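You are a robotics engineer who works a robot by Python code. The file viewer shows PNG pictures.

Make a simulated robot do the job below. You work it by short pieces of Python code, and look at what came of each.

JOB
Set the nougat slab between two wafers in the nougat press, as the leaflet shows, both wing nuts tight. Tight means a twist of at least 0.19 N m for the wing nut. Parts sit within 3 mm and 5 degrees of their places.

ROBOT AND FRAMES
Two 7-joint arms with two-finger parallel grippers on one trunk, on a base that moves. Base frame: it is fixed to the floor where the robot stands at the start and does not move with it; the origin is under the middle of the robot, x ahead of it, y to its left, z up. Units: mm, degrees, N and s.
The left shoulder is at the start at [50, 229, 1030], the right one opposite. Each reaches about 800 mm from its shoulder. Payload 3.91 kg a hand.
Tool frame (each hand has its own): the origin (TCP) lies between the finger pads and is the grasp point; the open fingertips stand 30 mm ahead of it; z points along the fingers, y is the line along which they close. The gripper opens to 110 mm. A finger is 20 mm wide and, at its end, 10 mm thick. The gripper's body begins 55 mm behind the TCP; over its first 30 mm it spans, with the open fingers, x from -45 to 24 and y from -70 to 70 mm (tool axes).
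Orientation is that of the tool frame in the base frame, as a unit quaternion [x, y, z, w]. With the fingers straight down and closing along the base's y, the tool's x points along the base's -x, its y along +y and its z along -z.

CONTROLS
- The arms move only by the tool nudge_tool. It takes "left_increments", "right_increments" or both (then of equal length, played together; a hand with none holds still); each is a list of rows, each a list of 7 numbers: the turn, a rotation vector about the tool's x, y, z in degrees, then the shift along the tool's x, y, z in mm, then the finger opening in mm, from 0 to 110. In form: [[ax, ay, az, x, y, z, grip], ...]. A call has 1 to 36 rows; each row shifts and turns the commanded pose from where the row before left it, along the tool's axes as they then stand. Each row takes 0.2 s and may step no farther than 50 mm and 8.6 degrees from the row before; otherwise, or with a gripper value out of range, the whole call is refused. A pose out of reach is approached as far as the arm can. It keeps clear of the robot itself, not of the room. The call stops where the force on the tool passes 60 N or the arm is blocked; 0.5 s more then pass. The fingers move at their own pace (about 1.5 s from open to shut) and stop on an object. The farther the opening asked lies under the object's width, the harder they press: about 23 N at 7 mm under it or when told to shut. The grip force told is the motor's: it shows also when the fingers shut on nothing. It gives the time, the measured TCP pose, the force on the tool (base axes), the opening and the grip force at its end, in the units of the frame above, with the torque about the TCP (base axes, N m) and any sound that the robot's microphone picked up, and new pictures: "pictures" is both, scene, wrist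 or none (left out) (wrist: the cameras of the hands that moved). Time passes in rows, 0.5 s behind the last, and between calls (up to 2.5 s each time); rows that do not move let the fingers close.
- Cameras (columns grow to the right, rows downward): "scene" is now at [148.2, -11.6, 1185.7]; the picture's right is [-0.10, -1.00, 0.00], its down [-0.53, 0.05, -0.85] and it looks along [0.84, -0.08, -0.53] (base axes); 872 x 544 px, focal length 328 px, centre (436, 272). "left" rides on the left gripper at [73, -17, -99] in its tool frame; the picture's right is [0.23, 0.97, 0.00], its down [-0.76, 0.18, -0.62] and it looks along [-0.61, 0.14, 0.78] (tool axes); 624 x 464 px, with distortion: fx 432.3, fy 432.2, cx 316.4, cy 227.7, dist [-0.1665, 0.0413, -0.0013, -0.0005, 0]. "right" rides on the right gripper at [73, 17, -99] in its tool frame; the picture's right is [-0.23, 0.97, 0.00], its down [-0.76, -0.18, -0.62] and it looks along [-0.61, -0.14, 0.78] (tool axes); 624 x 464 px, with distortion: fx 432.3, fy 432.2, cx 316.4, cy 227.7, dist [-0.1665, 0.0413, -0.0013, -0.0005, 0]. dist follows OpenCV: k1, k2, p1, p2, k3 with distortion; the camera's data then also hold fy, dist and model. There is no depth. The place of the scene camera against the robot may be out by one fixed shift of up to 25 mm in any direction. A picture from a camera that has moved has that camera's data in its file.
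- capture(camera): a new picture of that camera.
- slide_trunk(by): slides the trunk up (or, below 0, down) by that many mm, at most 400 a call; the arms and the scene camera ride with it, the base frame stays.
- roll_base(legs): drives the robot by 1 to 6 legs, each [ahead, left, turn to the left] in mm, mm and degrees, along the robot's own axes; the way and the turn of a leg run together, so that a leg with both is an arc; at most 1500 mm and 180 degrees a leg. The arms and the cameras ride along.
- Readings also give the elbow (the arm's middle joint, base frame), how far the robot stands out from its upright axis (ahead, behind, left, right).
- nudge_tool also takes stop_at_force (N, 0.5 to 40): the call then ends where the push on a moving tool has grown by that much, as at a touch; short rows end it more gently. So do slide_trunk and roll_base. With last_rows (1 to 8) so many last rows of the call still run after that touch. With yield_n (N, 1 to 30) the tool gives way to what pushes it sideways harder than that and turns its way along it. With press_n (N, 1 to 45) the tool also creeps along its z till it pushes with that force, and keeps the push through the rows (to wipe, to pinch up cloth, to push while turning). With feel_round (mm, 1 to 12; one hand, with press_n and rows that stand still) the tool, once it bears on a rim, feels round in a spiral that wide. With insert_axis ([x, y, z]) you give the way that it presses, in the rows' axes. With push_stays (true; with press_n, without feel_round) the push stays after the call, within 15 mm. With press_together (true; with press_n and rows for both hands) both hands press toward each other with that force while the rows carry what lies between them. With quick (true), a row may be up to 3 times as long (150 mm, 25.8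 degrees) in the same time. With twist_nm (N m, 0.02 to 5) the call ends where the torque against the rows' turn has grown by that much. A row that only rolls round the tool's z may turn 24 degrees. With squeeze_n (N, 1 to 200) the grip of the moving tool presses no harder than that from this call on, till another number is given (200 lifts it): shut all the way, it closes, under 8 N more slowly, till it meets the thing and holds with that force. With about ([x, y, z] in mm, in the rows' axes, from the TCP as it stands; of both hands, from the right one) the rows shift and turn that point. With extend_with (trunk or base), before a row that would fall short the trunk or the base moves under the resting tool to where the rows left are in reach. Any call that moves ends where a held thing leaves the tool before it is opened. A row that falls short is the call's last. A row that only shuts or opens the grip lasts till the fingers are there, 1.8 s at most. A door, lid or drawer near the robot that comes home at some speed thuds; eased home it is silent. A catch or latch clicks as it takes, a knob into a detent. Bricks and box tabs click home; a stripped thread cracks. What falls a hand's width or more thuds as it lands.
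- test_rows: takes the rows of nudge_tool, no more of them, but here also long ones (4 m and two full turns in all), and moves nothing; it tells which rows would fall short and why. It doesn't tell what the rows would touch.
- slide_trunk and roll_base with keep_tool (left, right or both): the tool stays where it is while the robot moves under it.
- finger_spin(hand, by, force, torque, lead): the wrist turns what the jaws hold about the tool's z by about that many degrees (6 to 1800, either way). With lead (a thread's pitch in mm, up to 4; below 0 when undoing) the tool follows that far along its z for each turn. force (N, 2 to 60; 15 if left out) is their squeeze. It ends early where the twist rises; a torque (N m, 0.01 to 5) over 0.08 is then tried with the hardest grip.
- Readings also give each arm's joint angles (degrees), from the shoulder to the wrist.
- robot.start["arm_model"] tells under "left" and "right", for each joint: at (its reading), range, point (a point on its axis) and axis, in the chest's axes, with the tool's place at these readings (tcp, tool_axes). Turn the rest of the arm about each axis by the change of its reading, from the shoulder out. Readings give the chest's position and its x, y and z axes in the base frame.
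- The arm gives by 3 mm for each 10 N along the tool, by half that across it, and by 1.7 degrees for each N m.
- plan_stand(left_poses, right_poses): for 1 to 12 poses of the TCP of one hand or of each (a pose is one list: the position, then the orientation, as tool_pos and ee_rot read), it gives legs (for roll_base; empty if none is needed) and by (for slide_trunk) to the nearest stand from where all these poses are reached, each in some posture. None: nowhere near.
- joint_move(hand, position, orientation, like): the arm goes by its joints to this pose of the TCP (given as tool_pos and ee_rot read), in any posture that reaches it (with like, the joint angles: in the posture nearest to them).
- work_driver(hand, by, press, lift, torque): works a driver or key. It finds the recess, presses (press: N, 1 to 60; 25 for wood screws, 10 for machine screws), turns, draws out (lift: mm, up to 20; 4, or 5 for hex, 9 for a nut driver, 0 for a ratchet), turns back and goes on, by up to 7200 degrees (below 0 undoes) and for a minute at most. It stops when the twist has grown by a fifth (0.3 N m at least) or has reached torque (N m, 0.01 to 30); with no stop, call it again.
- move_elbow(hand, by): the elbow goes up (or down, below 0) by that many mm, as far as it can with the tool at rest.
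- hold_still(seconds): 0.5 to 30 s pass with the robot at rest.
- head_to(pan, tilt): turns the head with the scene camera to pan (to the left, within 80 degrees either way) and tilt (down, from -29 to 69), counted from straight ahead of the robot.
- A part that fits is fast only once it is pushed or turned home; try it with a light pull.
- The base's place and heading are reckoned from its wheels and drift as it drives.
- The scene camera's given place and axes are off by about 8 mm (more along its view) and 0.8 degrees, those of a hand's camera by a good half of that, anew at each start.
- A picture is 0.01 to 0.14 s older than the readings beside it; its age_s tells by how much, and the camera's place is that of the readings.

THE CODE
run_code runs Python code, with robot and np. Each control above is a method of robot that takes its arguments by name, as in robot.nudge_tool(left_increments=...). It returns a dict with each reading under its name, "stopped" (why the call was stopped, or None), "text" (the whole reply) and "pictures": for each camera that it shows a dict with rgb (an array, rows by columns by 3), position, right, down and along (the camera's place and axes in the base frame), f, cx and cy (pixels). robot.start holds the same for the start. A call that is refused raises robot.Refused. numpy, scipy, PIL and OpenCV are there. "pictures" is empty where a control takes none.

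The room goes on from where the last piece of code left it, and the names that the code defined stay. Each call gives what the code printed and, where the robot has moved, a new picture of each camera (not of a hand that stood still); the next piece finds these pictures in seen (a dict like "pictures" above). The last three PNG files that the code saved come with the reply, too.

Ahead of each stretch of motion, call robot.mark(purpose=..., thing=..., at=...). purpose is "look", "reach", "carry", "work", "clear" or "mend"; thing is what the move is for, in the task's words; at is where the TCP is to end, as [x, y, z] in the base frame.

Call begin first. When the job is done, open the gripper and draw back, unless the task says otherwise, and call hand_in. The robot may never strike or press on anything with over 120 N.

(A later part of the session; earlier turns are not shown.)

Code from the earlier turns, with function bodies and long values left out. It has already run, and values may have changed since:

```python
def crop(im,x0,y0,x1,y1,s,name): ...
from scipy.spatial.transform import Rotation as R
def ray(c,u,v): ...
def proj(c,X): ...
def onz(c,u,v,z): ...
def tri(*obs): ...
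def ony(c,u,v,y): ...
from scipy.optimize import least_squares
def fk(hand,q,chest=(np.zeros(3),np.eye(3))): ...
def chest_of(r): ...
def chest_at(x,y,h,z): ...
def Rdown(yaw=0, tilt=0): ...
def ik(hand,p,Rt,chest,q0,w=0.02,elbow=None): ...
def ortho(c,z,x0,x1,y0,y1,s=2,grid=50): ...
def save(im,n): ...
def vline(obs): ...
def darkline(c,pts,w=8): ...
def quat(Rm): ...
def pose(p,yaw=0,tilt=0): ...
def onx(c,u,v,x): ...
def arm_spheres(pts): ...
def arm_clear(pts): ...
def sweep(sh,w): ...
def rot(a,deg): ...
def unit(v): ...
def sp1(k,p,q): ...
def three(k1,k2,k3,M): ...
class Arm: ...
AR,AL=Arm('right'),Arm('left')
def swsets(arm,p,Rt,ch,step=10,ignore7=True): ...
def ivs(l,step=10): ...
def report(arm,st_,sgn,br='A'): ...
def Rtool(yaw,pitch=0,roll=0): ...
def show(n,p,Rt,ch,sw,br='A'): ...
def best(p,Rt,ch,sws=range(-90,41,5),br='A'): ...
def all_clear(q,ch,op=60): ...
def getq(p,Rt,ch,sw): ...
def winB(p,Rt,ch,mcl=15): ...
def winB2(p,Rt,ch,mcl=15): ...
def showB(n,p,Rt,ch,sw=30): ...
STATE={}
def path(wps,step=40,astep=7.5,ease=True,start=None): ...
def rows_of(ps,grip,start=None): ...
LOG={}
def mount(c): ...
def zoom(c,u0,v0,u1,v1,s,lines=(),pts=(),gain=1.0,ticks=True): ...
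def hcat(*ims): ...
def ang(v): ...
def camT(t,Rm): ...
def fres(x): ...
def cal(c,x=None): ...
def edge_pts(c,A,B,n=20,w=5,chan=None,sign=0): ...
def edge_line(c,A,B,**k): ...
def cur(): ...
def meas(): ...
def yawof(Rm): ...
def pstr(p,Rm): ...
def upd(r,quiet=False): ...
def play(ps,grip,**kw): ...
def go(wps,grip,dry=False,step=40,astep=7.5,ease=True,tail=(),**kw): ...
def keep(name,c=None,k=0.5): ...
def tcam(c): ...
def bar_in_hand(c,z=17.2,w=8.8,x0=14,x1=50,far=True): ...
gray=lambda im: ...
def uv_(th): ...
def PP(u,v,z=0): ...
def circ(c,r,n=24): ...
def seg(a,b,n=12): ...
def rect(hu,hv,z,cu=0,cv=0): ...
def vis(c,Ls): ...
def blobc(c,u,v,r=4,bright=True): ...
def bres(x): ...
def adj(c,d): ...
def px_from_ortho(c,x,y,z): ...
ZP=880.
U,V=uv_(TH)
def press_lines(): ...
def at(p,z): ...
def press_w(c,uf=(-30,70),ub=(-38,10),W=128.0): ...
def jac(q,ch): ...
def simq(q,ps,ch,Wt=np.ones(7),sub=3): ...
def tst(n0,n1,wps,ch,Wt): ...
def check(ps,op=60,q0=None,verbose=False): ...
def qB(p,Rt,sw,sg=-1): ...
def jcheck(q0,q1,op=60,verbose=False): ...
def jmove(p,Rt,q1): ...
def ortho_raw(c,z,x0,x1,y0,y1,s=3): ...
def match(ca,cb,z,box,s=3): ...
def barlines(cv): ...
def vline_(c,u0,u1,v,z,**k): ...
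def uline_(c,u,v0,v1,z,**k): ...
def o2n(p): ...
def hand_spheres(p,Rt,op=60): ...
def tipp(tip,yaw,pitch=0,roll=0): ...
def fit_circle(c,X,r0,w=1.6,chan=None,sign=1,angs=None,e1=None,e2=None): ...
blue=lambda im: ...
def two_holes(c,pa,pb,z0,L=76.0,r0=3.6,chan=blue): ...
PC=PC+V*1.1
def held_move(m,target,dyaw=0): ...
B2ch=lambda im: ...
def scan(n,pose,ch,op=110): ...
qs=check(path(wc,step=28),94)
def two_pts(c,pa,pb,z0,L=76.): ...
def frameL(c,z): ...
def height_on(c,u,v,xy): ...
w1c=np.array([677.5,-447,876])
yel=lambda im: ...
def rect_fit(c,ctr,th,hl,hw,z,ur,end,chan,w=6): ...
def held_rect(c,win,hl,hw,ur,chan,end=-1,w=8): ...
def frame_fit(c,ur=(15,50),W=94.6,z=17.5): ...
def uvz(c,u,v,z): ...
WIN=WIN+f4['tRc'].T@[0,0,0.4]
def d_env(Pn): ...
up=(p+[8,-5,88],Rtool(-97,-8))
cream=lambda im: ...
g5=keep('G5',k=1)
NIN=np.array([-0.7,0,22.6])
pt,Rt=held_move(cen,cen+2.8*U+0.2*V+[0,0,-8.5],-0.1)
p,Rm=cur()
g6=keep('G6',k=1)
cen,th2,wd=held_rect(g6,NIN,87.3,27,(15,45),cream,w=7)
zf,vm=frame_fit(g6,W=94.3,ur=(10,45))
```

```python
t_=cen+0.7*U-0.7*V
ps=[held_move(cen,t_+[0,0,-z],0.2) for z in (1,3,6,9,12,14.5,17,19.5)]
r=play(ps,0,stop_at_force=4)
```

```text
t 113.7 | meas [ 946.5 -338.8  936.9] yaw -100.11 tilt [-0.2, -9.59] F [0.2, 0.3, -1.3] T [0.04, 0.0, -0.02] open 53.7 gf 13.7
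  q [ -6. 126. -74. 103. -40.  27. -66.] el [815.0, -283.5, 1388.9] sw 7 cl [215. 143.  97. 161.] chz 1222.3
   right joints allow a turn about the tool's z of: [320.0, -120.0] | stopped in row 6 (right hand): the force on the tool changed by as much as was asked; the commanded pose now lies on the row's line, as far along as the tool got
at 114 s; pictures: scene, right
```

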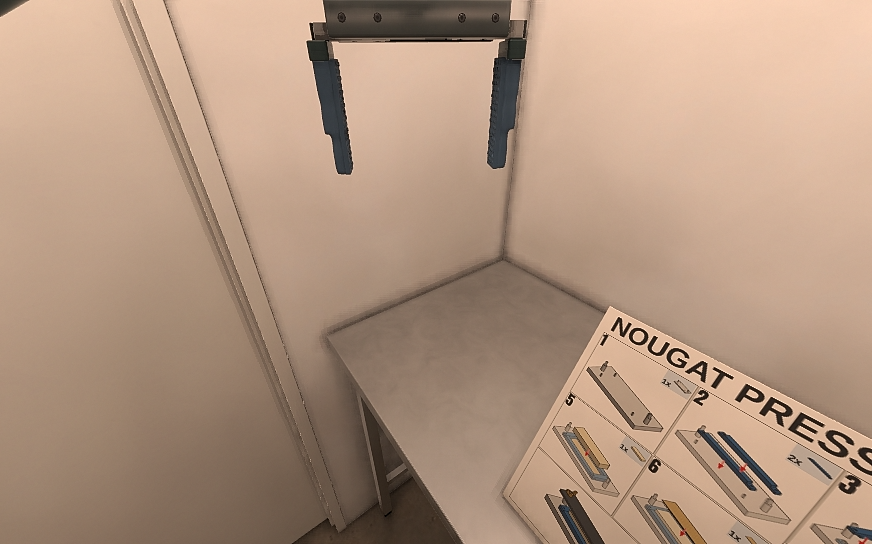

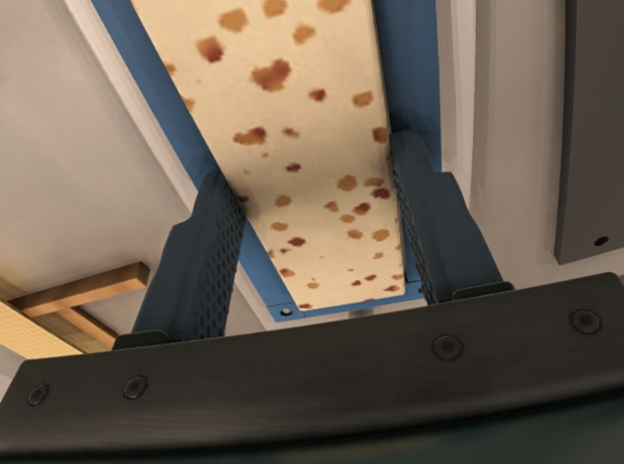

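```python
g7=keep('G7',k=1)
bl4=[((270,68),19),((316,88),9),((360,93),11),((250,131),15),((292,165),7),((347,182),10),((283,201),8),((297,245),8),((356,238),7),((382,239),7),((372,287),4),((313,294),5),((211,40),14),((303,25),11)]
bl7=[(271,75),(318,94),(362,99),(250,136),(293,168),(347,183),(283,201),(297,242),(355,234),(381,235),(371,279),(313,285),(210,50),(304,34)]
c0=g6['tpc']+g6['tRc']@NIN
X=np.array([onz(g6,*blobc(g6,*a,r=rr,bright=False),c0[2]) for a,rr in bl4])-c0
uv7=np.array([blobc(g7,*a,r=rr,bright=False) for a,(_,rr) in zip(bl7,bl4)])
def slabfit(c,uv,x0):
    s=least_squares(lambda x:(proj(c,R.from_rotvec(np.radians(x[3]*U+x[4]*V+x[5]*np.array([0,0,1.]))).apply(X)+PC+x[0]*U+x[1]*V+[0,0,x[2]])-uv).ravel(),x0,loss='soft_l1',f_scale=0.4)
    print('slab u,v,z,roll,pitch,yaw',np.round(s.x,2).tolist(),'rms',np.sqrt(np.mean(s.fun**2)).round(2));return s.x
x7=slabfit(g7,uv7,[2,0,35,0,0,0])
zf,vm=frame_fit(g7,W=94.3,ur=(10,45))
print('outer',uline_(g7,-107,-46,-34,zf-ZP,w=5,n=8),uline_(g7,-107,-20,30,zf-ZP,w=3,n=12))
save(hcat(zoom(g7,255,270,345,330,9,gain=1.3),zoom(g7,360,255,440,315,9,gain=1.3)),'a.png')
```

```text
G7 settled [ 948.6 -337.5  936.4] yaw -100.11 tilt [-0.23, -9.71] | cmd [ 946.5 -338.8  936.9] yaw -100.11 tilt [-0.2, -9.59]
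slab u,v,z,roll,pitch,yaw [2.89, -0.58, 34.37, 0.25, 4.53, 0.27] rms 0.08
frame top z 898.23 vmid -0.49 ang 79.62 79.85
outer [-106.67, -106.67, -10.21, 0.0] [-106.43, -105.91, -9.61, 0.05]
at 114 s; pictures: a.png
```

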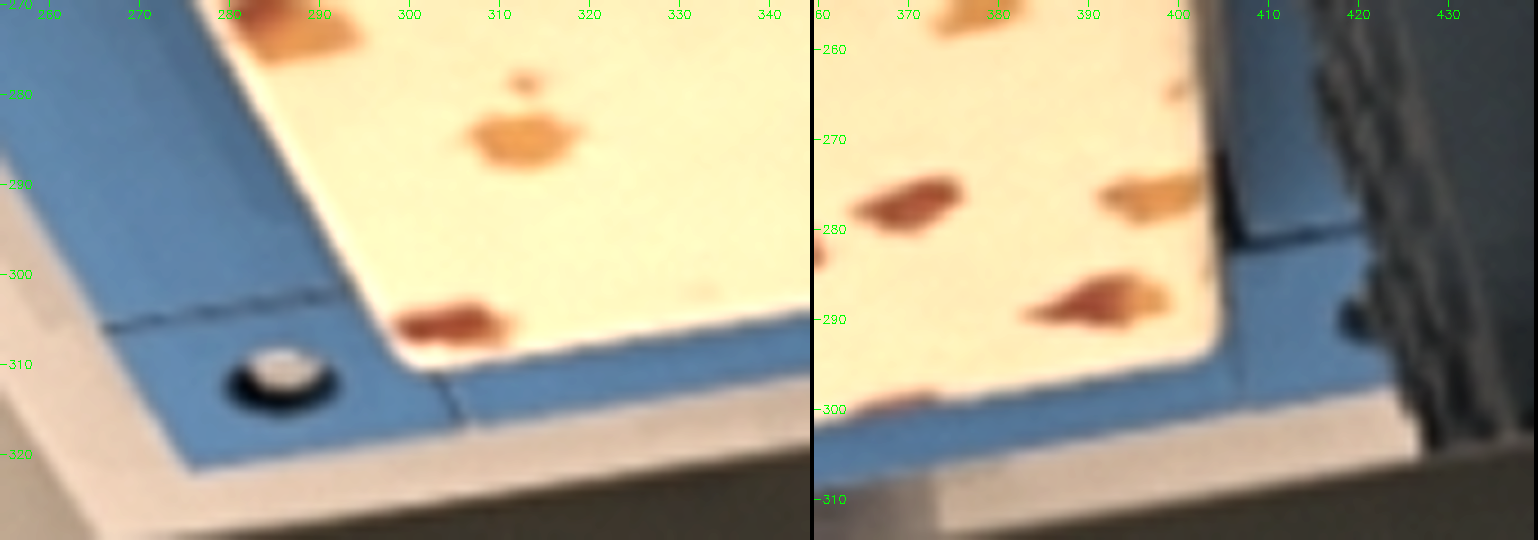

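```python
import inspect
c=robot.capture(camera='right')['pictures']['right']
from PIL import Image
Image.fromarray(c['rgb']).resize((1248,928),Image.LANCZOS).save('a.png')
```

```text
at 114 s; pictures: a.png
```

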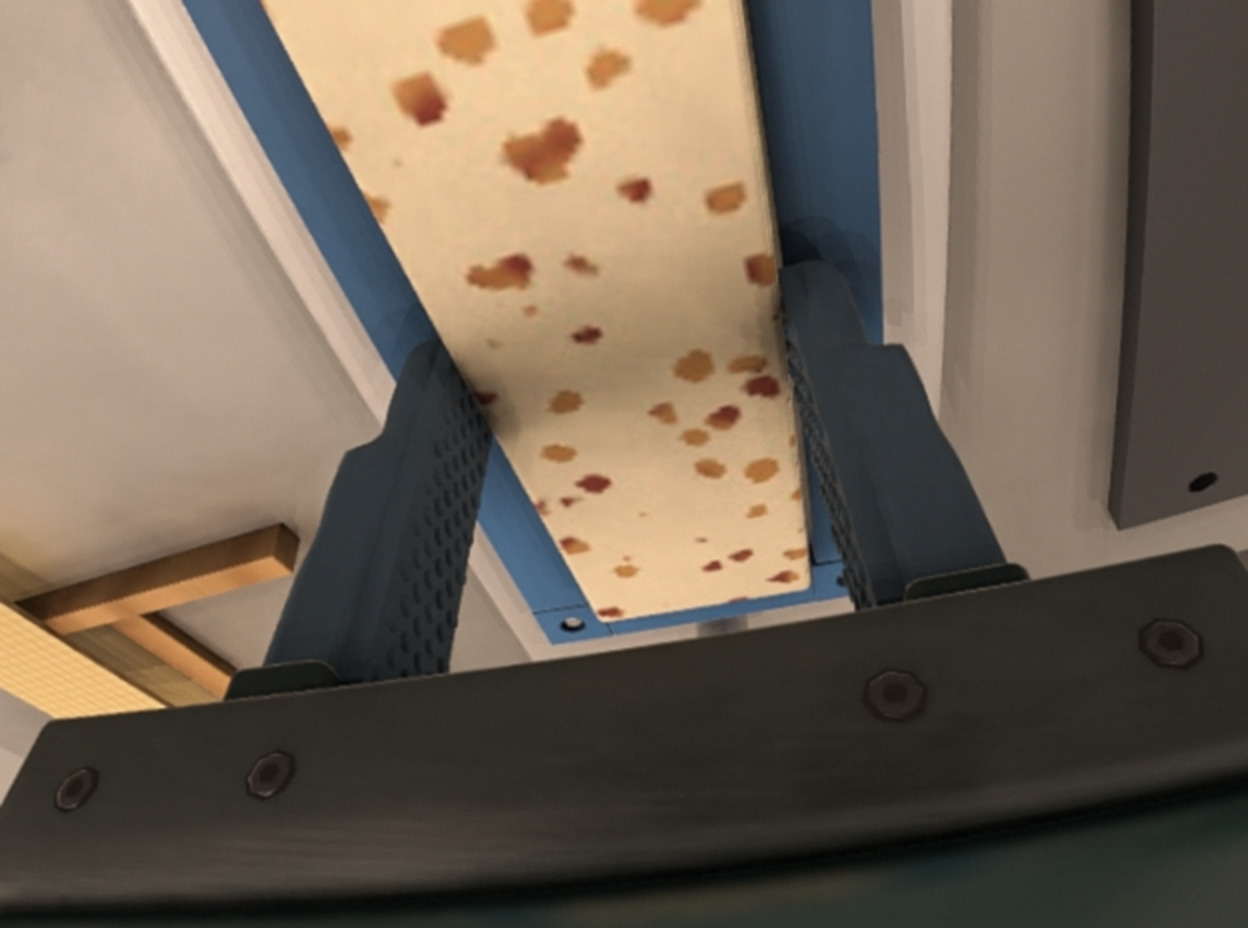

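```python
print(pstr(*cur()),pstr(*meas()))
print({k:v for k,v in STATE.items() if k.startswith('right')})
print(list(LOG.keys())[-12:])
print(U,V,PC,ZP,X.shape,np.round(X,1))
print(np.round(bl7,1))
print(WIN,NIN)
```

```text
[ 948.6 -337.5  936.4] yaw -100.11 tilt [-0.23, -9.71] [ 946.5 -338.8  936.9] yaw -100.11 tilt [-0.2, -9.59]
{'right_tool_pos': [946.5, -338.8, 936.9], 'right_ee_rot': [0.764, 0.64, -0.063, 0.055], 'right_wrist_force': [0.2, 0.3, -1.3], 'right_torque': [0.04, 0.0, -0.02], 'right_opening': 53.7, 'right_finger_force': 13.7, 'right_joint angles': [-6.2, 126.2, -73.5, 102.7, -39.5, 26.7, -66.3], 'right_elbow': [815.0, -283.5, 1388.9], "right joints allow a turn about the tool's z of": [320.0, -120.0], 'right_mean force': [-0.28, 0.27, 0.02]}
['F3', 'F4', 'F5', 'F6', 'F7', 'G1', 'G2', 'G3', 'G4', 'G5', 'G6', 'G7']
[0.2 1.  0. ] [ 1.  -0.2  0. ] [ 948.  -345.3  880. ] 880.0 (14, 3) [[  7.4  44.5   0. ]
 [ 16.   33.6   0. ]
 [ 26.5  26.9   0. ]
 [ -6.7  28.7   0. ]
 [ -2.1  11.5   0. ]
 [ 11.   -3.    0. ]
 [-12.5  -1.2   0. ]
 [-18.2 -25.5   0. ]
 [  3.7 -31.8   0. ]
 [ 13.  -37.1   0. ]
 [ -0.5 -66.6   0. ]
 [-26.5 -59.9   0. ]
 [ -2.9  57.3   0. ]
 [ 19.5  51.9   0. ]]
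[[271  75]
 [318  94]
 [362  99]
 [250 136]
 [293 168]
 [347 183]
 [283 201]
 [297 242]
 [355 234]
 [381 235]
 [371 279]
 [313 285]
 [210  50]
 [304  34]]
[-1.6 -0.1 25. ] [-0.7  0.  22.6]
at 114 s; pictures: none, as the robot has not moved
```

```python
p,Rm=cur()
tgt=p-2.7*U+[0,0,-4.0]
robot.mark(purpose='carry',thing='nougat slab',at=[float(a) for a in tgt])
ps=[(p-1.4*U+[0,0,0.3],Rm),(p-2.7*U+[0,0,0.3],Rm),(p-2.7*U+[0,0,-0.7],Rm),(p-2.7*U+[0,0,-2.2],Rm),(tgt,Rm)]
r=play(ps,0,stop_at_force=4,squeeze_n=14)
c=robot.capture(camera='right')['pictures']['right']
g8=keep('G8',c,k=1)
Image.fromarray(c['rgb']).resize((1248,928),Image.LANCZOS).save('a.png')
```

```text
t 115.4 | meas [ 945.5 -340.9  936.1] yaw -100.12 tilt [-0.29, -9.66] F [-0.2, 0.4, -2.5] T [0.0, -0.01, 0.01] open 53.7 gf 13.7
  q [ -6. 126. -74. 103. -40.  27. -67.] el [808.4, -285.0, 1391.5] sw 7 cl [214. 144.  96. 162.] chz 1222.3
   right joints allow a turn about the tool's z of: [320.0, -120.0] | stopped in row 5 (right hand): the force on the tool changed by as much as was asked; the commanded pose now lies on the row's line, as far along as the tool got
G8 settled [ 946.8 -339.6  937.6] yaw -100.13 tilt [-0.26, -9.83] | cmd [ 945.5 -340.9  936.1] yaw -100.12 tilt [-0.29, -9.66]
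at 115 s; pictures: scene, a.png
```

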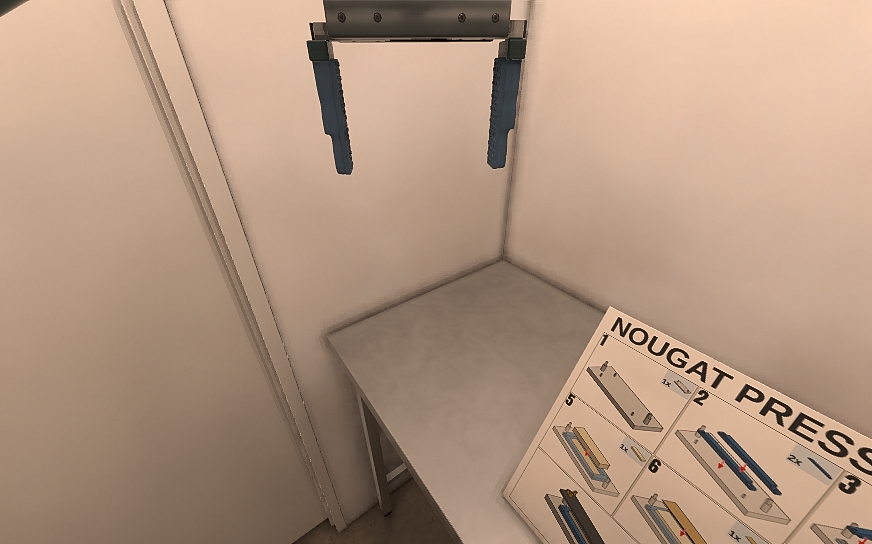

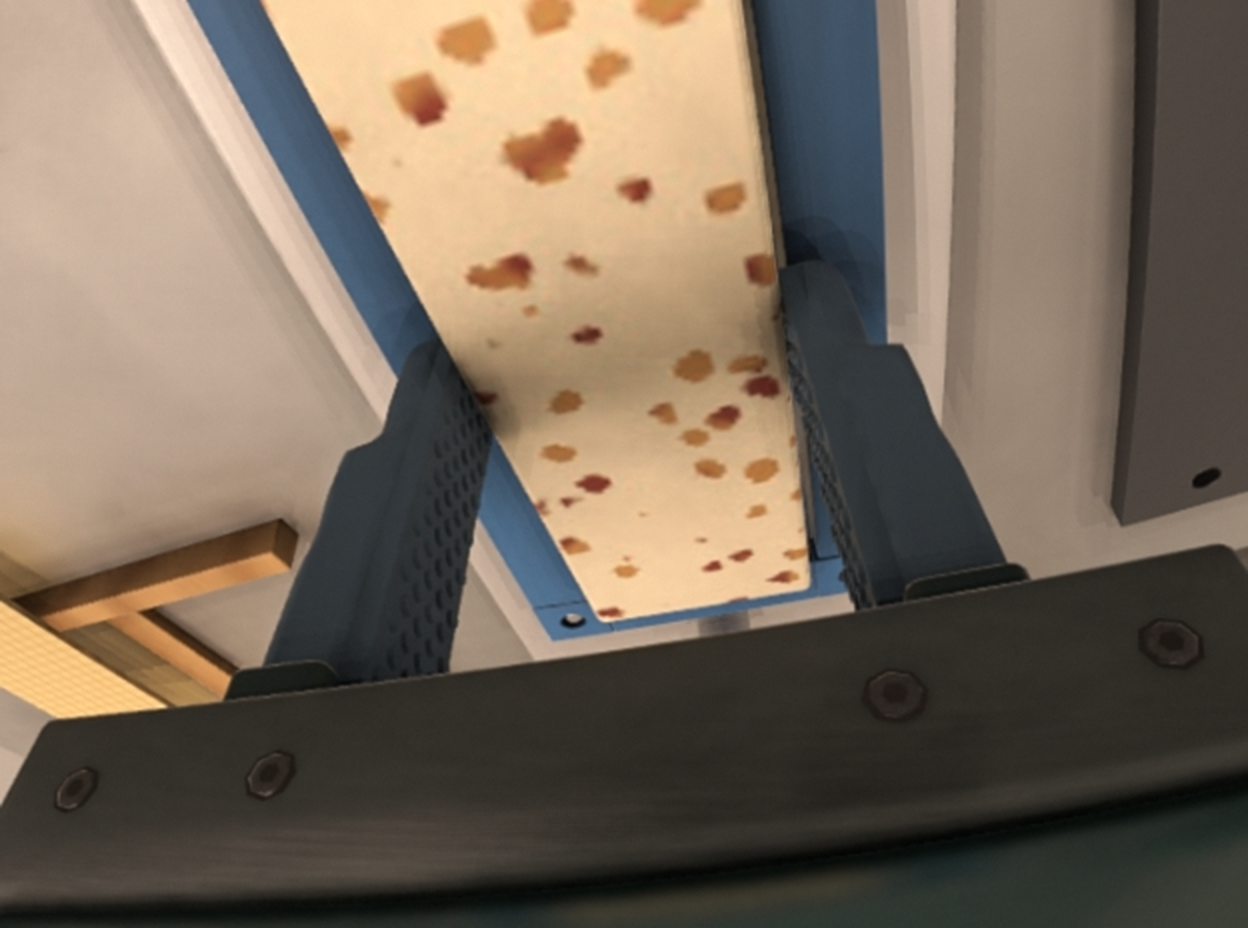

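```python
for nm in ['G5','G6','G7','G8']:
    g=cal(LOG[nm]);print(nm,pstr(g['tpc'],g['tRc']))
    zf,vm=frame_fit(g,W=94.3)
    try:
        print(' end',uline_(g,-106.5,-44,-30,zf-ZP,w=4))
    except Exception as e: print(e)
x8=slabfit(g8,bl7,[0,0,34,0,4,0])
x7=slabfit(cal(LOG['G7']),bl7,[0,0,34,0,4,0])
save(hcat([zoom(cal(LOG['G7']),250,240,440,340,5),zoom(g8,250,240,440,340,5)]),'a.png') if False else None
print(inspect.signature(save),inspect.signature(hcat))
```

```text
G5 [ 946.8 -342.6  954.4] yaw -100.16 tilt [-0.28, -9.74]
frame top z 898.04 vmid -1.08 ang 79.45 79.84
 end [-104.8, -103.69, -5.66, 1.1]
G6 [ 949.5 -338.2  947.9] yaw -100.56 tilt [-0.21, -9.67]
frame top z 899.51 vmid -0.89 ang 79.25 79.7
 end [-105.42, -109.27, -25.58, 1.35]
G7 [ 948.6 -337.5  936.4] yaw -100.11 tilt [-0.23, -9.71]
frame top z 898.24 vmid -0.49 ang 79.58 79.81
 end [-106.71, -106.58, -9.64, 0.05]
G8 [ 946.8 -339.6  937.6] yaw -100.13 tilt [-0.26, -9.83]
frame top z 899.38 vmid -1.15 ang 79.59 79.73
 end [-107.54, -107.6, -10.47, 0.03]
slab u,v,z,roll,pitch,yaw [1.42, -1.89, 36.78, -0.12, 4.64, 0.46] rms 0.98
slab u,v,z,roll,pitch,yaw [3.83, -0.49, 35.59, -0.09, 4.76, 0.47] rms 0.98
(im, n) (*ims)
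at 115 s; pictures: none, as the robot has not moved
```

```python
ims=[LOG[n]['rgb'] for n in ['F7','G1','G2','G3','G4','G5']]
im=np.vstack([np.hstack(ims[:3]),np.hstack(ims[3:])])
Image.fromarray(im).save('a.png')
for n in ['F7','G1','G2','G3','G4','G5']:
    g=cal(LOG[n]);print(n,pstr(g['tpc'],g['tRc']))
Image.fromarray(np.vstack([zoom(cal(LOG['G7']),250,240,440,340,6),zoom(g8,250,240,440,340,6)])).save('b.png')
```

```text
F7 [ 956.8 -344.  1021.9] yaw -96.94 tilt [0.34, -8.41]
G1 [ 963.9 -105.6 1004.7] yaw -11.17 tilt [-0.05, -10.0]
G2 [1006.1 -113.   906.1] yaw -11.69 tilt [0.08, -9.71]
G3 [1011.1 -113.3  904.4] yaw -11.55 tilt [0.21, -9.82]
G4 [1009.5 -114.7  920.1] yaw -11.69 tilt [0.12, -9.68]
G5 [ 946.8 -342.6  954.4] yaw -100.16 tilt [-0.28, -9.74]
at 115 s; pictures: a.png, b.png
```

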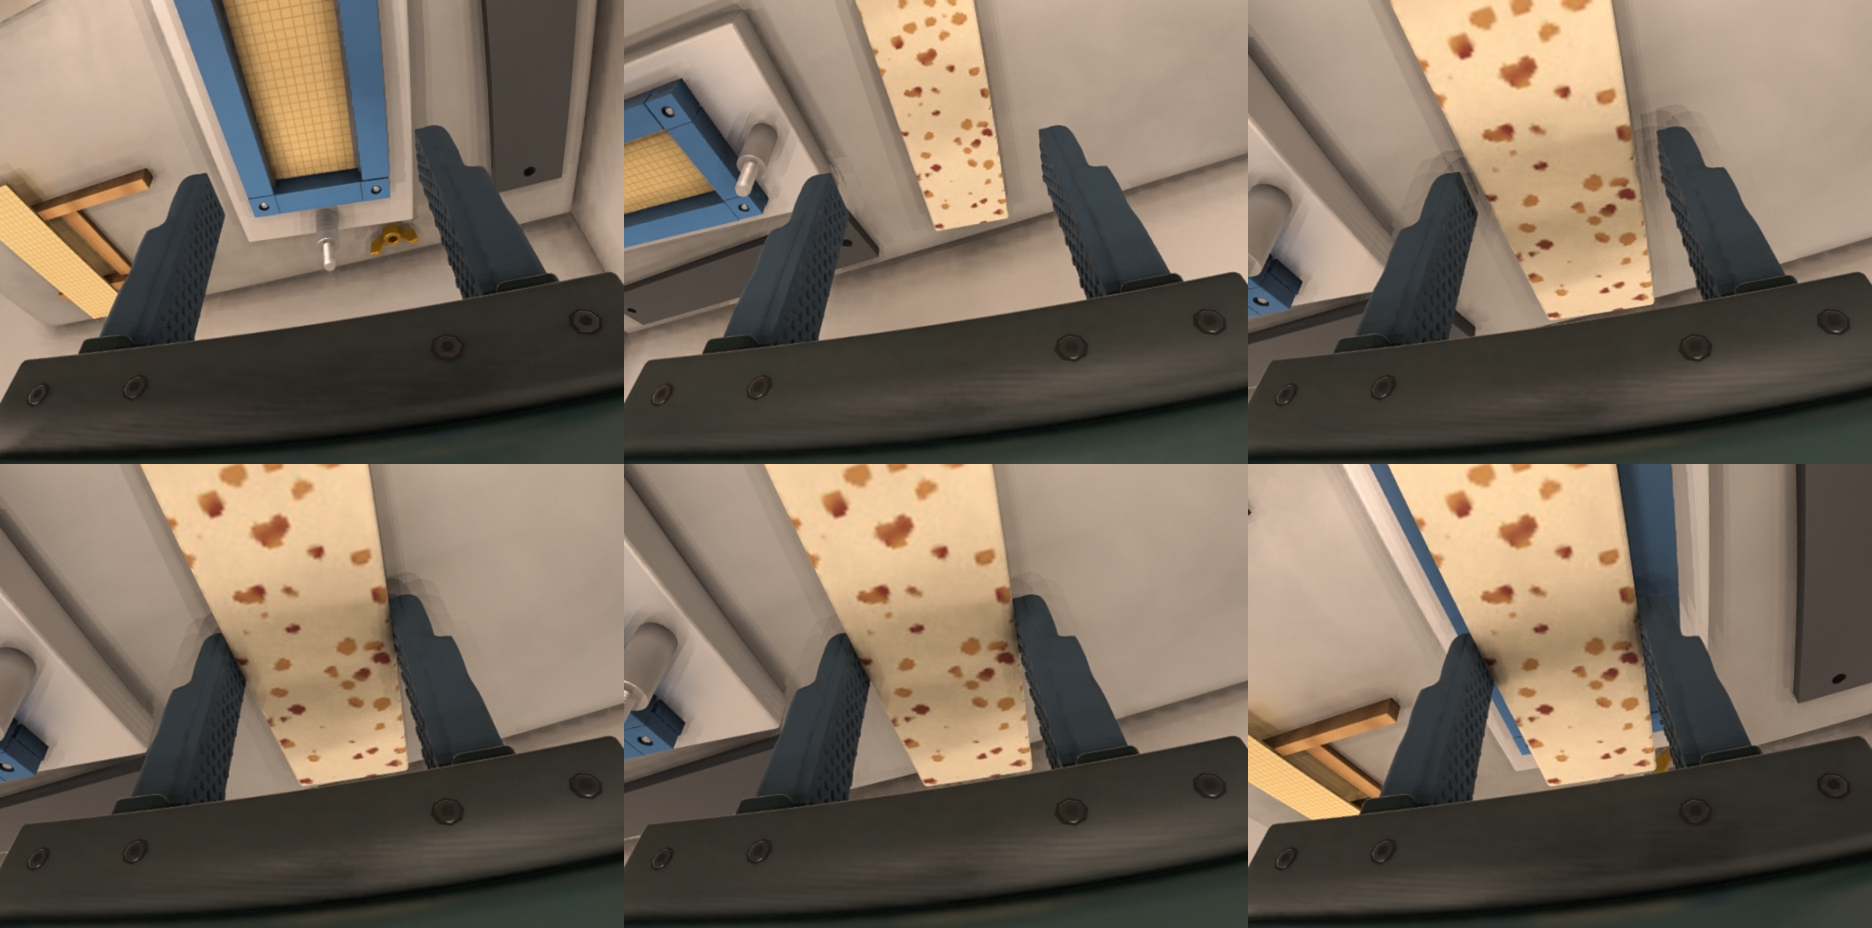

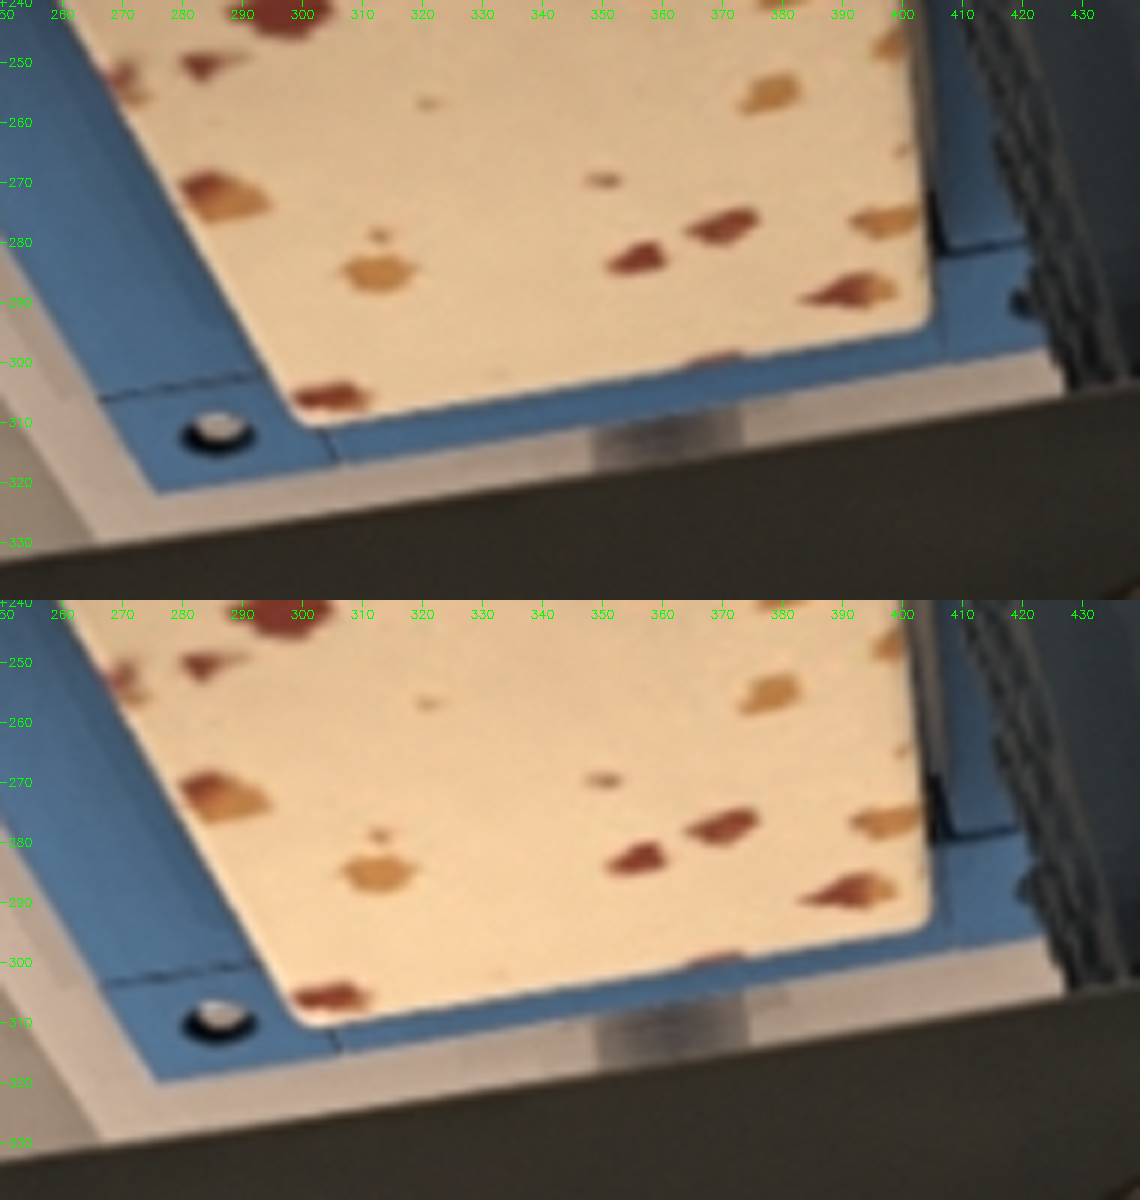

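```python
p,Rm=cur()
R2=R.from_euler('z',-0.35,degrees=True).as_matrix()@Rm
d=-3.0*U+0.5*V
tgt=p+d+[0,0,-7.5]
robot.mark(purpose='carry',thing='nougat slab',at=[float(a) for a in tgt])
ps=[(p+d*0.5,R2),(p+d,R2),(p+d+[0,0,-0.5],R2)]+[(p+d+[0,0,-z],R2) for z in(1.5,3,4.5,6,7.5)]
r=play(ps,0,stop_at_force=6,squeeze_n=14)
c=robot.capture(camera='right')['pictures']['right']
g9=keep('G9',c,k=1)
zf,vm=frame_fit(g9,W=94.3);print(' end',uline_(g9,-107.5,-44,-30,zf-ZP,w=4))
Image.fromarray(c['rgb']).resize((1248,928),Image.LANCZOS).save('a.png')
```

```text
t 117.2 | meas [ 945.5 -342.5  930.4] yaw -100.67 tilt [0.03, -10.1] F [-0.7, -0.6, 0.5] T [-0.15, 0.13, 0.01] open 53.7 gf 13.8
  q [ -6. 125. -74. 102. -40.  26. -66.] el [810.0, -284.7, 1384.3] sw 6 cl [214. 143.  95. 157.] chz 1222.4
   right joints allow a turn about the tool's z of: [320.0, -120.0]
G9 settled [ 947.2 -341.9  929.7] yaw -100.71 tilt [-0.13, -10.11] | cmd [ 946.8 -342.6  930.1] yaw -100.48 tilt [-0.26, -9.83]
frame top z 897.50 vmid -0.95 ang 79.47 79.73
 end [-106.44, -104.51, -2.34, 0.43]
at 117 s; pictures: scene, right, a.png
```

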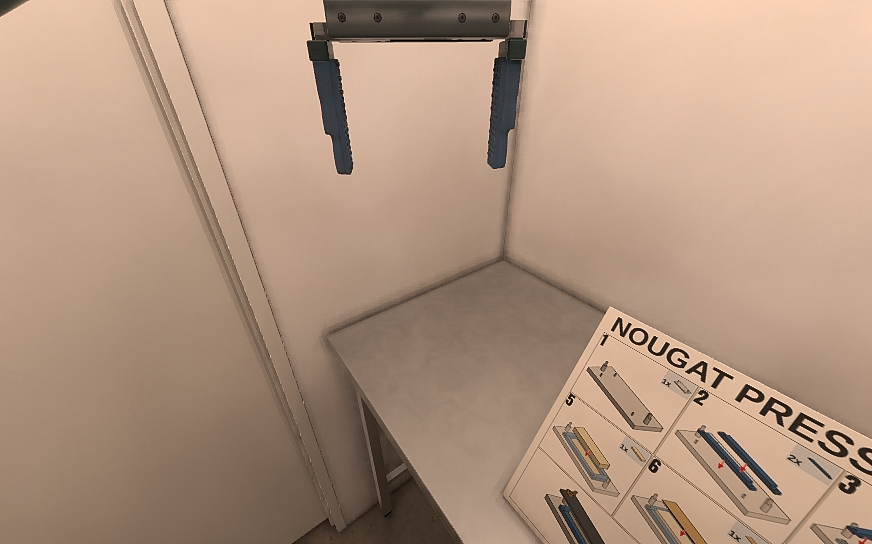

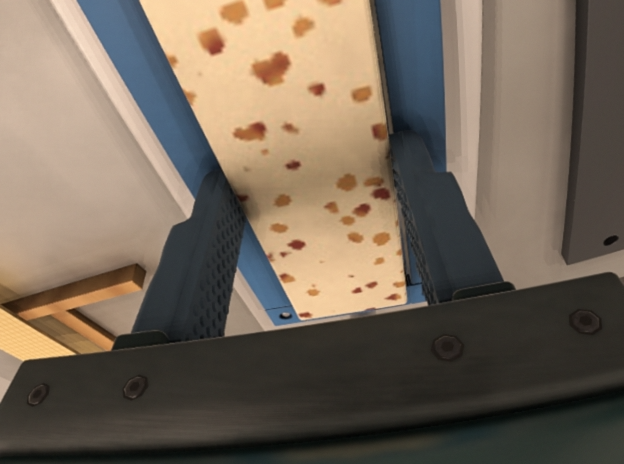

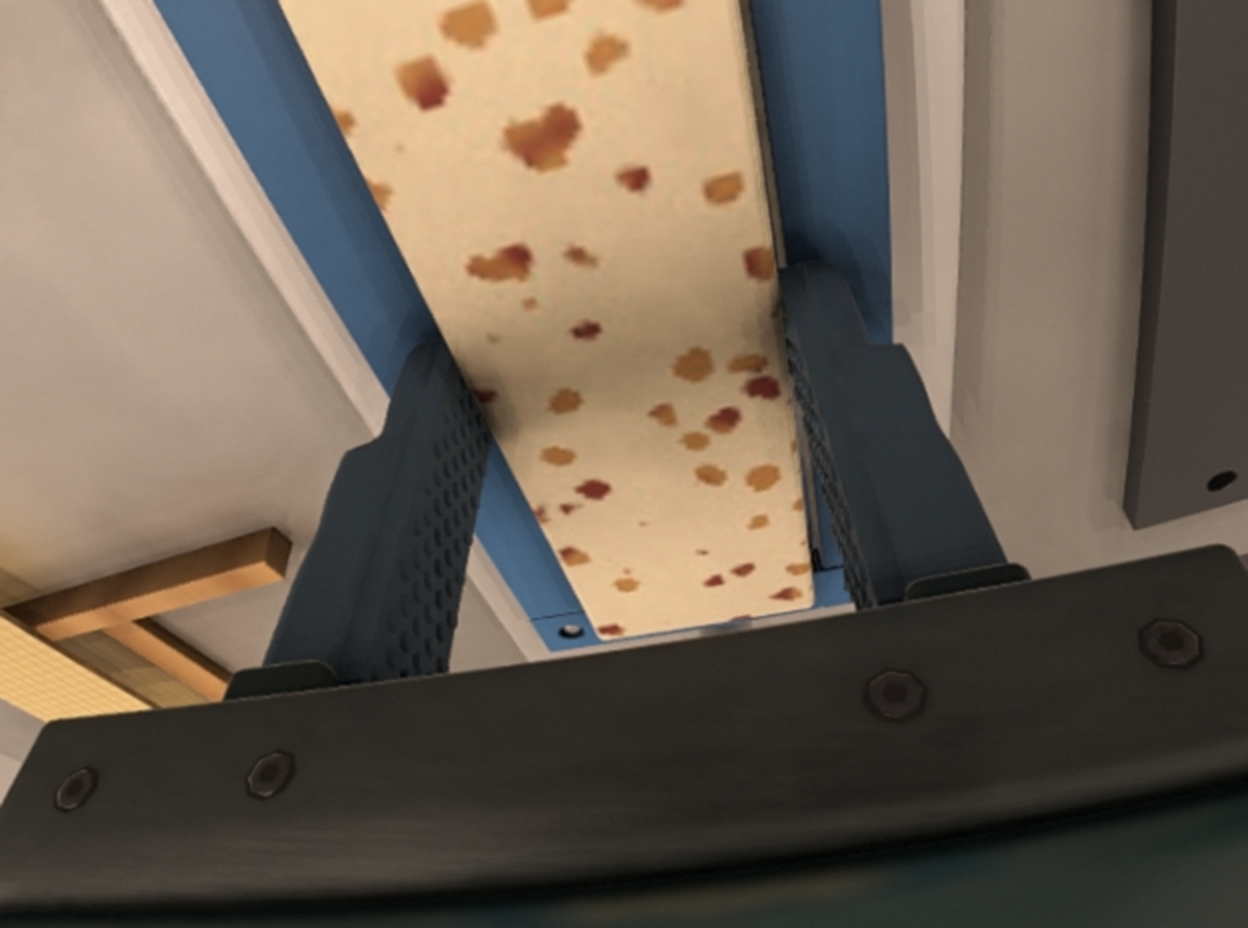

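```python
def speck(c,uv,r=7):
    im=c['rgb'].astype(float);g=im[...,2]/(im[...,0]+1);out=[]
    for u,v in uv:
        for _ in range(3):
            u0,v0=int(round(u)),int(round(v));rr=int(r*(1.9-v0/300));P_=g[max(v0-rr,0):v0+rr+1,u0-rr:u0+rr+1]
            yy,xx=np.mgrid[max(v0-rr,0):v0+rr+1,u0-rr:u0+rr+1]
            w=np.clip((np.percentile(P_,90)-P_-0.06)/0.12,0,1);u,v=(w*xx).sum()/w.sum(),(w*yy).sum()/w.sum()
        out.append((u,v))
    return np.array(out)
uv9=np.array([(543,139),(633,178),(723,187),(500,263),(586,330),(693,365),(565,401),(594,489),(711,474),(762,477),(742,570),(626,584),(422,82),(606,52)])/2-0.25
def sf(c,uv,x0,X_):
    s=least_squares(lambda x:(proj(c,R.from_rotvec(np.radians(x[3]*U+x[4]*V+x[5]*np.array([0,0,1.]))).apply(X_)+PC+x[0]*U+x[1]*V+[0,0,x[2]])-uv).ravel(),x0,loss='soft_l1',f_scale=0.6)
    print('slab u,v,z,roll,pitch,yaw',np.round(s.x,2).tolist(),'rms',np.sqrt(np.mean(s.fun**2)).round(2));return s.x
x9=sf(g9,uv9,[0,0,28,0,0,0],X)
x9=sf(g9,speck(g9,uv9,9),[0,0,28,0,0,0],X)
x8=sf(g8,speck(g8,bl7,9),[0,0,34,0,4,0],X)
x7=sf(cal(LOG['G7']),speck(cal(LOG['G7']),bl7,9),[0,0,34,0,4,0],X)
print(uline_(g9,-106,-45,-36,zf-ZP,w=3))
Image.fromarray(zoom(g9,250,250,440,340,6)).save('b.png')
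```

```text
slab u,v,z,roll,pitch,yaw [-0.53, -1.31, 28.7, 0.11, 1.07, -0.3] rms 1.07
slab u,v,z,roll,pitch,yaw [-0.72, -1.27, 28.54, 0.06, 1.04, -0.31] rms 0.79
slab u,v,z,roll,pitch,yaw [1.32, -1.93, 36.58, -0.01, 4.88, 0.32] rms 0.8
slab u,v,z,roll,pitch,yaw [3.72, -0.52, 35.39, 0.02, 5.01, 0.33] rms 0.8
[-105.95, -105.87, -9.69, 0.04]
at 117 s; pictures: b.png
```

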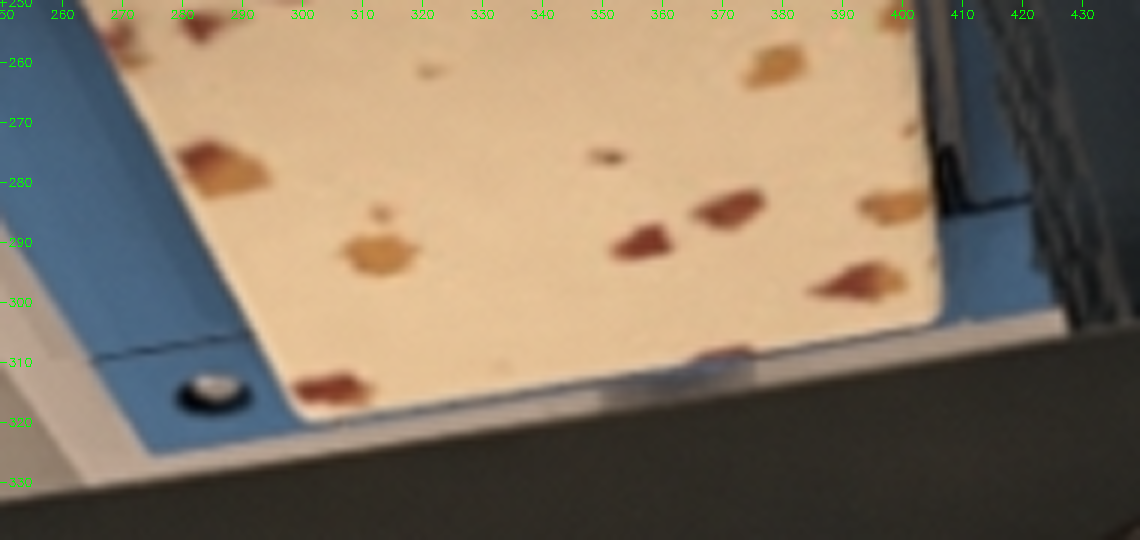

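```python
p,Rm=cur()
d=1.4*U+0.2*V
tgt=p+d+[0,0,-1.3]
robot.mark(purpose='carry',thing='nougat slab',at=[float(a) for a in tgt])
R2=R.from_rotvec(np.radians(-0.8)*V).as_matrix()@Rm
m=p+Rm@NIN
p2=m+R.from_rotvec(np.radians(-0.8)*V).as_matrix()@(p-m)+d+[0,0,-1.3]
print(np.round(p2-p,2), np.round(R.from_rotvec(np.radians(1)*V).apply(U),3))
ps=[((p+p2)/2,R2),(p2,R2),(p2,R2)]
r=play(ps,0,stop_at_force=6,squeeze_n=14)
c=robot.capture(camera='right')['pictures']['right']
g10=keep('G10',c,k=0.5)
zf,vm=frame_fit(g10,W=94.3);print(' end',uline_(g10,-106.5,-45,-36,zf-ZP,w=3))
x10=sf(g10,speck(g10,uv9,9),[0,0,28,0,0,0],X)
```

```text
[ 0.5  1.6 -1.4] [0.2 1.  0. ]
t 118.0 | meas [ 945.5 -342.   930.3] yaw -100.61 tilt [-0.2, -10.9] F [-0.7, -1.1, 1.3] T [0.04, 0.09, 0.04] open 53.9 gf 13.4
  q [ -8. 125. -73. 102. -40.  26. -65.] el [813.9, -281.3, 1381.9] sw 6 cl [218. 143.  95. 156.] chz 1222.4
   right joints allow a turn about the tool's z of: [320.0, -120.0]
G10 settled [ 947.7 -342.1  929.8] yaw -100.48 tilt [-0.18, -10.91] | cmd [ 947.7 -340.3  928.3] yaw -100.71 tilt [-0.14, -10.91]
frame top z 897.77 vmid -0.37 ang 79.55 79.85
 end [-106.72, -106.87, -11.11, 0.03]
slab u,v,z,roll,pitch,yaw [-1.12, -0.69, 28.75, 0.03, 0.17, -0.07] rms 0.8
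at 118 s; pictures: scene
```

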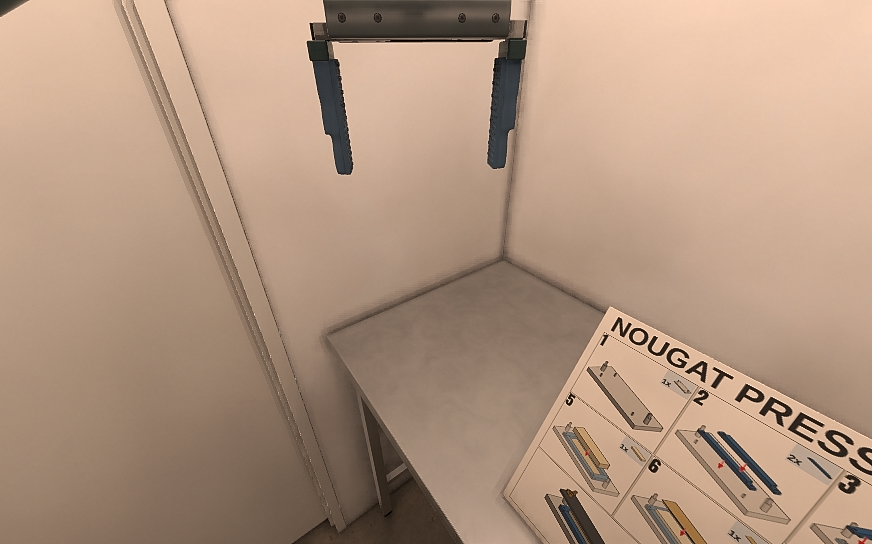

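```python
for zt in (26.5,27.5,28.75):
    e=uline_(g10,-88.5,-12,12,zt,w=4,chan=cream) ;a=vline_(g10,25,50,27,zt,w=6,chan=cream);b=vline_(g10,25,50,-27,zt,w=6,chan=cream)
    print(zt,'far edge',e,'sides',a,b,'w',(a[0]+a[1]-b[0]-b[1])/2)
print(uline_(g10,-88.8,-45,-34,17.8,w=3))
```

```text
26.5 far edge [-91.6, -91.16, -9.15, 0.24] sides [26.52, 26.78, 79.23, 0.02] [-27.84, -27.51, 79.05, 0.02] w 54.325
27.5 far edge [-90.67, -89.82, -8.17, 0.5] sides [26.44, 26.69, 79.23, 0.02] [-27.43, -27.08, 79.01, 0.02] w 53.82
28.75 far edge [-88.45, -87.66, -8.3, 0.49] sides [26.34, 26.58, 79.25, 0.02] [-26.91, -26.55, 78.97, 0.03] w 53.19
[-87.03, -91.0, -30.07, 0.82]
at 118 s; pictures: none, as the robot has not moved
```

```python
p,Rm=cur()
p2=p+1.3*U+[0,0,0.6]
robot.mark(purpose='carry',thing='nougat slab',at=[float(a) for a in p2])
r=play([(p2,Rm),(p2,Rm)],0,squeeze_n=14)
c=robot.capture(camera='right')['pictures']['right']
g11=keep('G11',c,k=0.5)
zf,vm=frame_fit(g11,W=94.3);print(' end',uline_(g11,-106.5,-45,-36,zf-ZP,w=3))
x11=sf(g11,speck(g11,uv9,9),[0,0,28,0,0,0],X)
Image.fromarray(np.vstack([zoom(g10,250,250,440,340,6),zoom(g11,250,250,440,340,6)])).save('b.png')
```

```text
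t 118.5 | meas [ 946.1 -341.3  930.7] yaw -100.61 tilt [-0.12, -10.99] F [-3.3, -2.0, 4.5] T [-0.06, 0.13, 0.05] open 53.9 gf 13.7
  q [ -8. 125. -72. 102. -40.  27. -65.] el [816.4, -281.0, 1384.2] sw 6 cl [220. 140.  96. 155.] chz 1223.6
   right joints allow a turn about the tool's z of: [320.0, -130.0]
G11 settled [ 948.7 -340.7  931.1] yaw -100.52 tilt [-0.06, -11.12] | cmd [ 947.9 -339.9  929.7] yaw -100.60 tilt [-0.16, -10.91]
frame top z 898.65 vmid 0.02 ang 79.55 79.73
 end [-107.39, -107.54, -11.18, 0.03]
slab u,v,z,roll,pitch,yaw [0.41, -0.03, 30.02, 0.13, -0.03, -0.13] rms 0.8
at 119 s; pictures: scene, b.png
```

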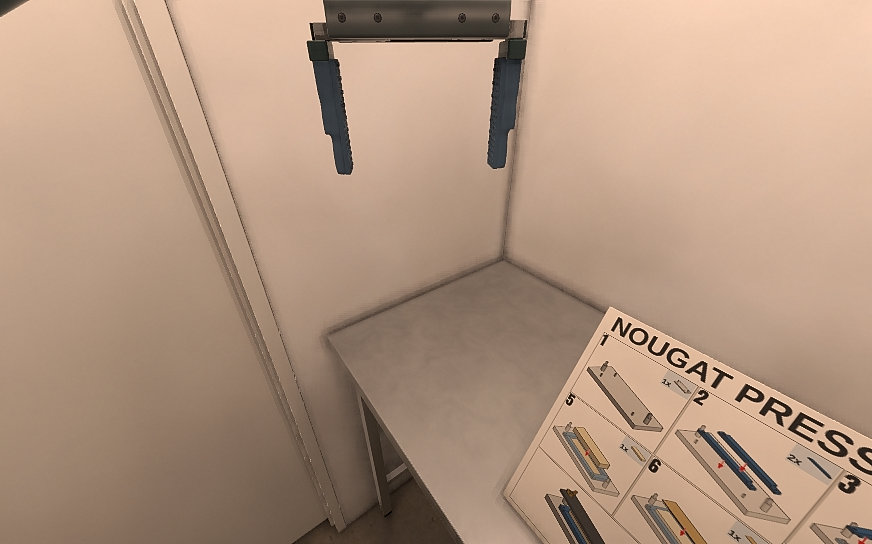

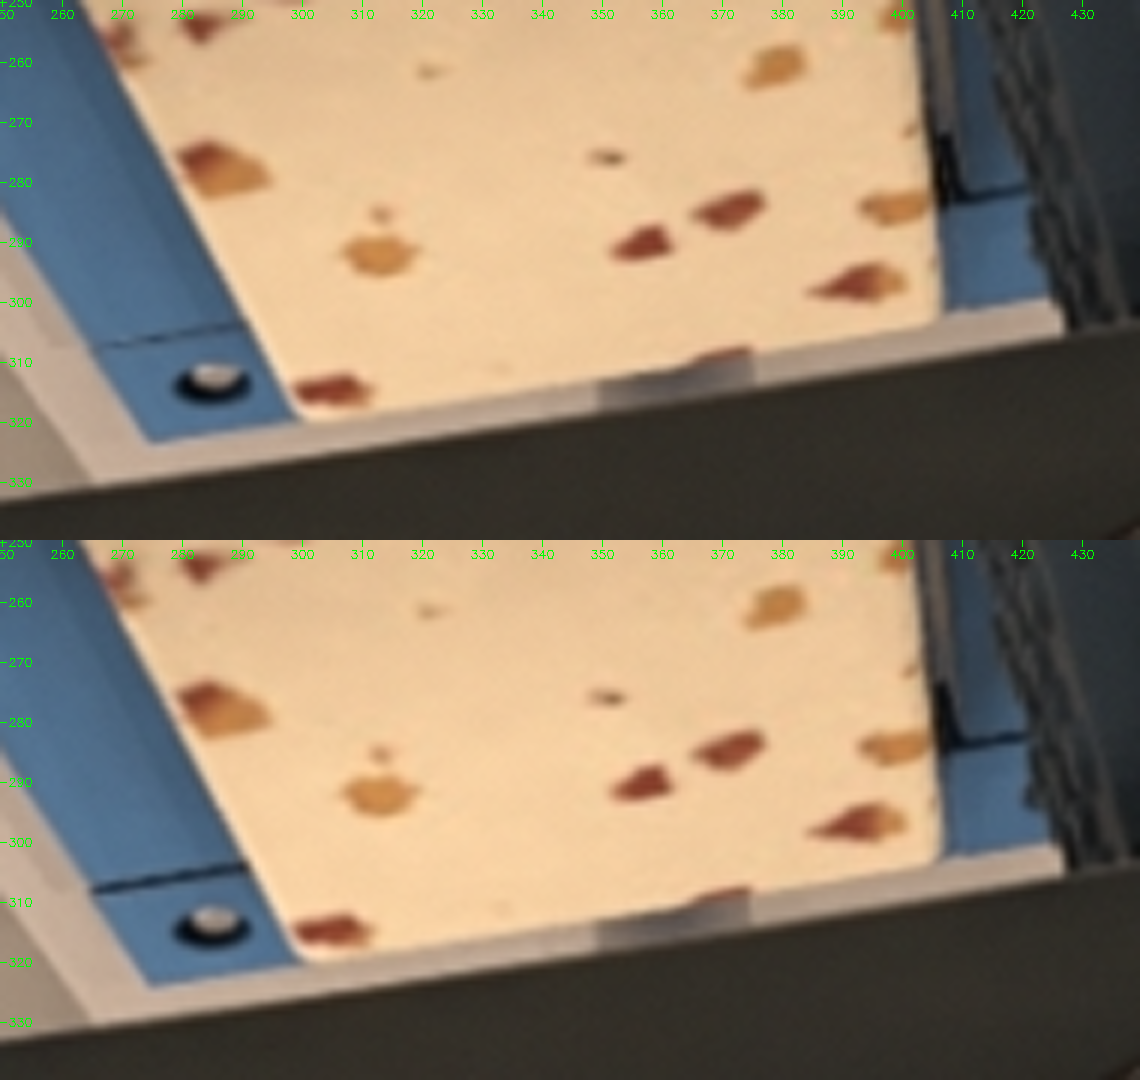

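```python
FTOP=910
print(w1c, np.round(chest_of(STATE)[0]) if isinstance(chest_of(STATE),tuple) else None)
print(AR.rg)
for n in ['F1','F2','F3','F4','F5','F6','F7']:
    if n in LOG:
        g=cal(LOG[n]);print(n,pstr(g['tpc'],g['tRc']),np.round(LOG[n]['q']),LOG[n]['op'])
p,Rm=cur()
up=(at(PC+8*U,1012),Rtool(-98,-9))
ps=path([(p+[0,0,25],Rm),up]);qs=check(ps,70)
hov=tipp([678.5,-448+35,935],-93,-10)
for sw in(-15,-22,-30,-40):
    try:
        q1=qB(*hov,sw,-1);print(sw,end=' ');jcheck(qs[-1],q1,68)
    except Exception as e: print(sw,e)
ims=[LOG[n]['rgb'] for n in ['F1','F2','F3','F4','F5','F6']]
Image.fromarray(np.vstack([np.hstack(ims[:3]),np.hstack(ims[3:])])).save('a.png')
```

```text
[ 677.5 -447.   876. ] [ 356.  -86. 1224.]
[[ -66.  170.]
 [ -23.  147.]
 [-147.  147.]
 [   2.  144.]
 [-164.  164.]
 [-115.  115.]
 [-172.  172.]]
F1 [ 771.  -411.8  964.8] yaw -93.03 tilt [0.1, -9.86] [ -14.  135. -103.  129.  -99.  -15.  -27.] 72.6
F2 [ 769.1 -445.5  900.4] yaw -93.03 tilt [0.12, -9.88] [  -4.  121. -110.  120.  -79.  -13.  -50.] 67.6
F3 [ 770.5 -445.5  923.2] yaw -93.18 tilt [-0.23, -9.94] [  -3.  126. -111.  122.  -91.  -12.  -39.] 54.8
F4 [ 948.2 -339.9  934.6] yaw -100.07 tilt [-0.08, -10.14] [ -51.  137.  -66.  102. -131.  -30.   44.] 54.8
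F5 [ 948.3 -339.3  933.2] yaw -100.46 tilt [-0.16, -10.13] [ -51.  137.  -66.  102. -131.  -30.   44.] 54.8
F6 [ 948.1 -337.4  932.8] yaw -100.57 tilt [-0.07, -10.12] [ -51.  137.  -66.  102. -131.  -30.   44.] 62.7
Traceback (most recent call last):
  File "code139", line 7, in <module>
    g=cal(LOG[n]);print(n,pstr(g['tpc'],g['tRc']),np.round(LOG[n]['q']),LOG[n]['op'])
                                                           ~~~~~~^^^^^
KeyError: 'q'
at 119 s; pictures: none, as the robot has not moved
```

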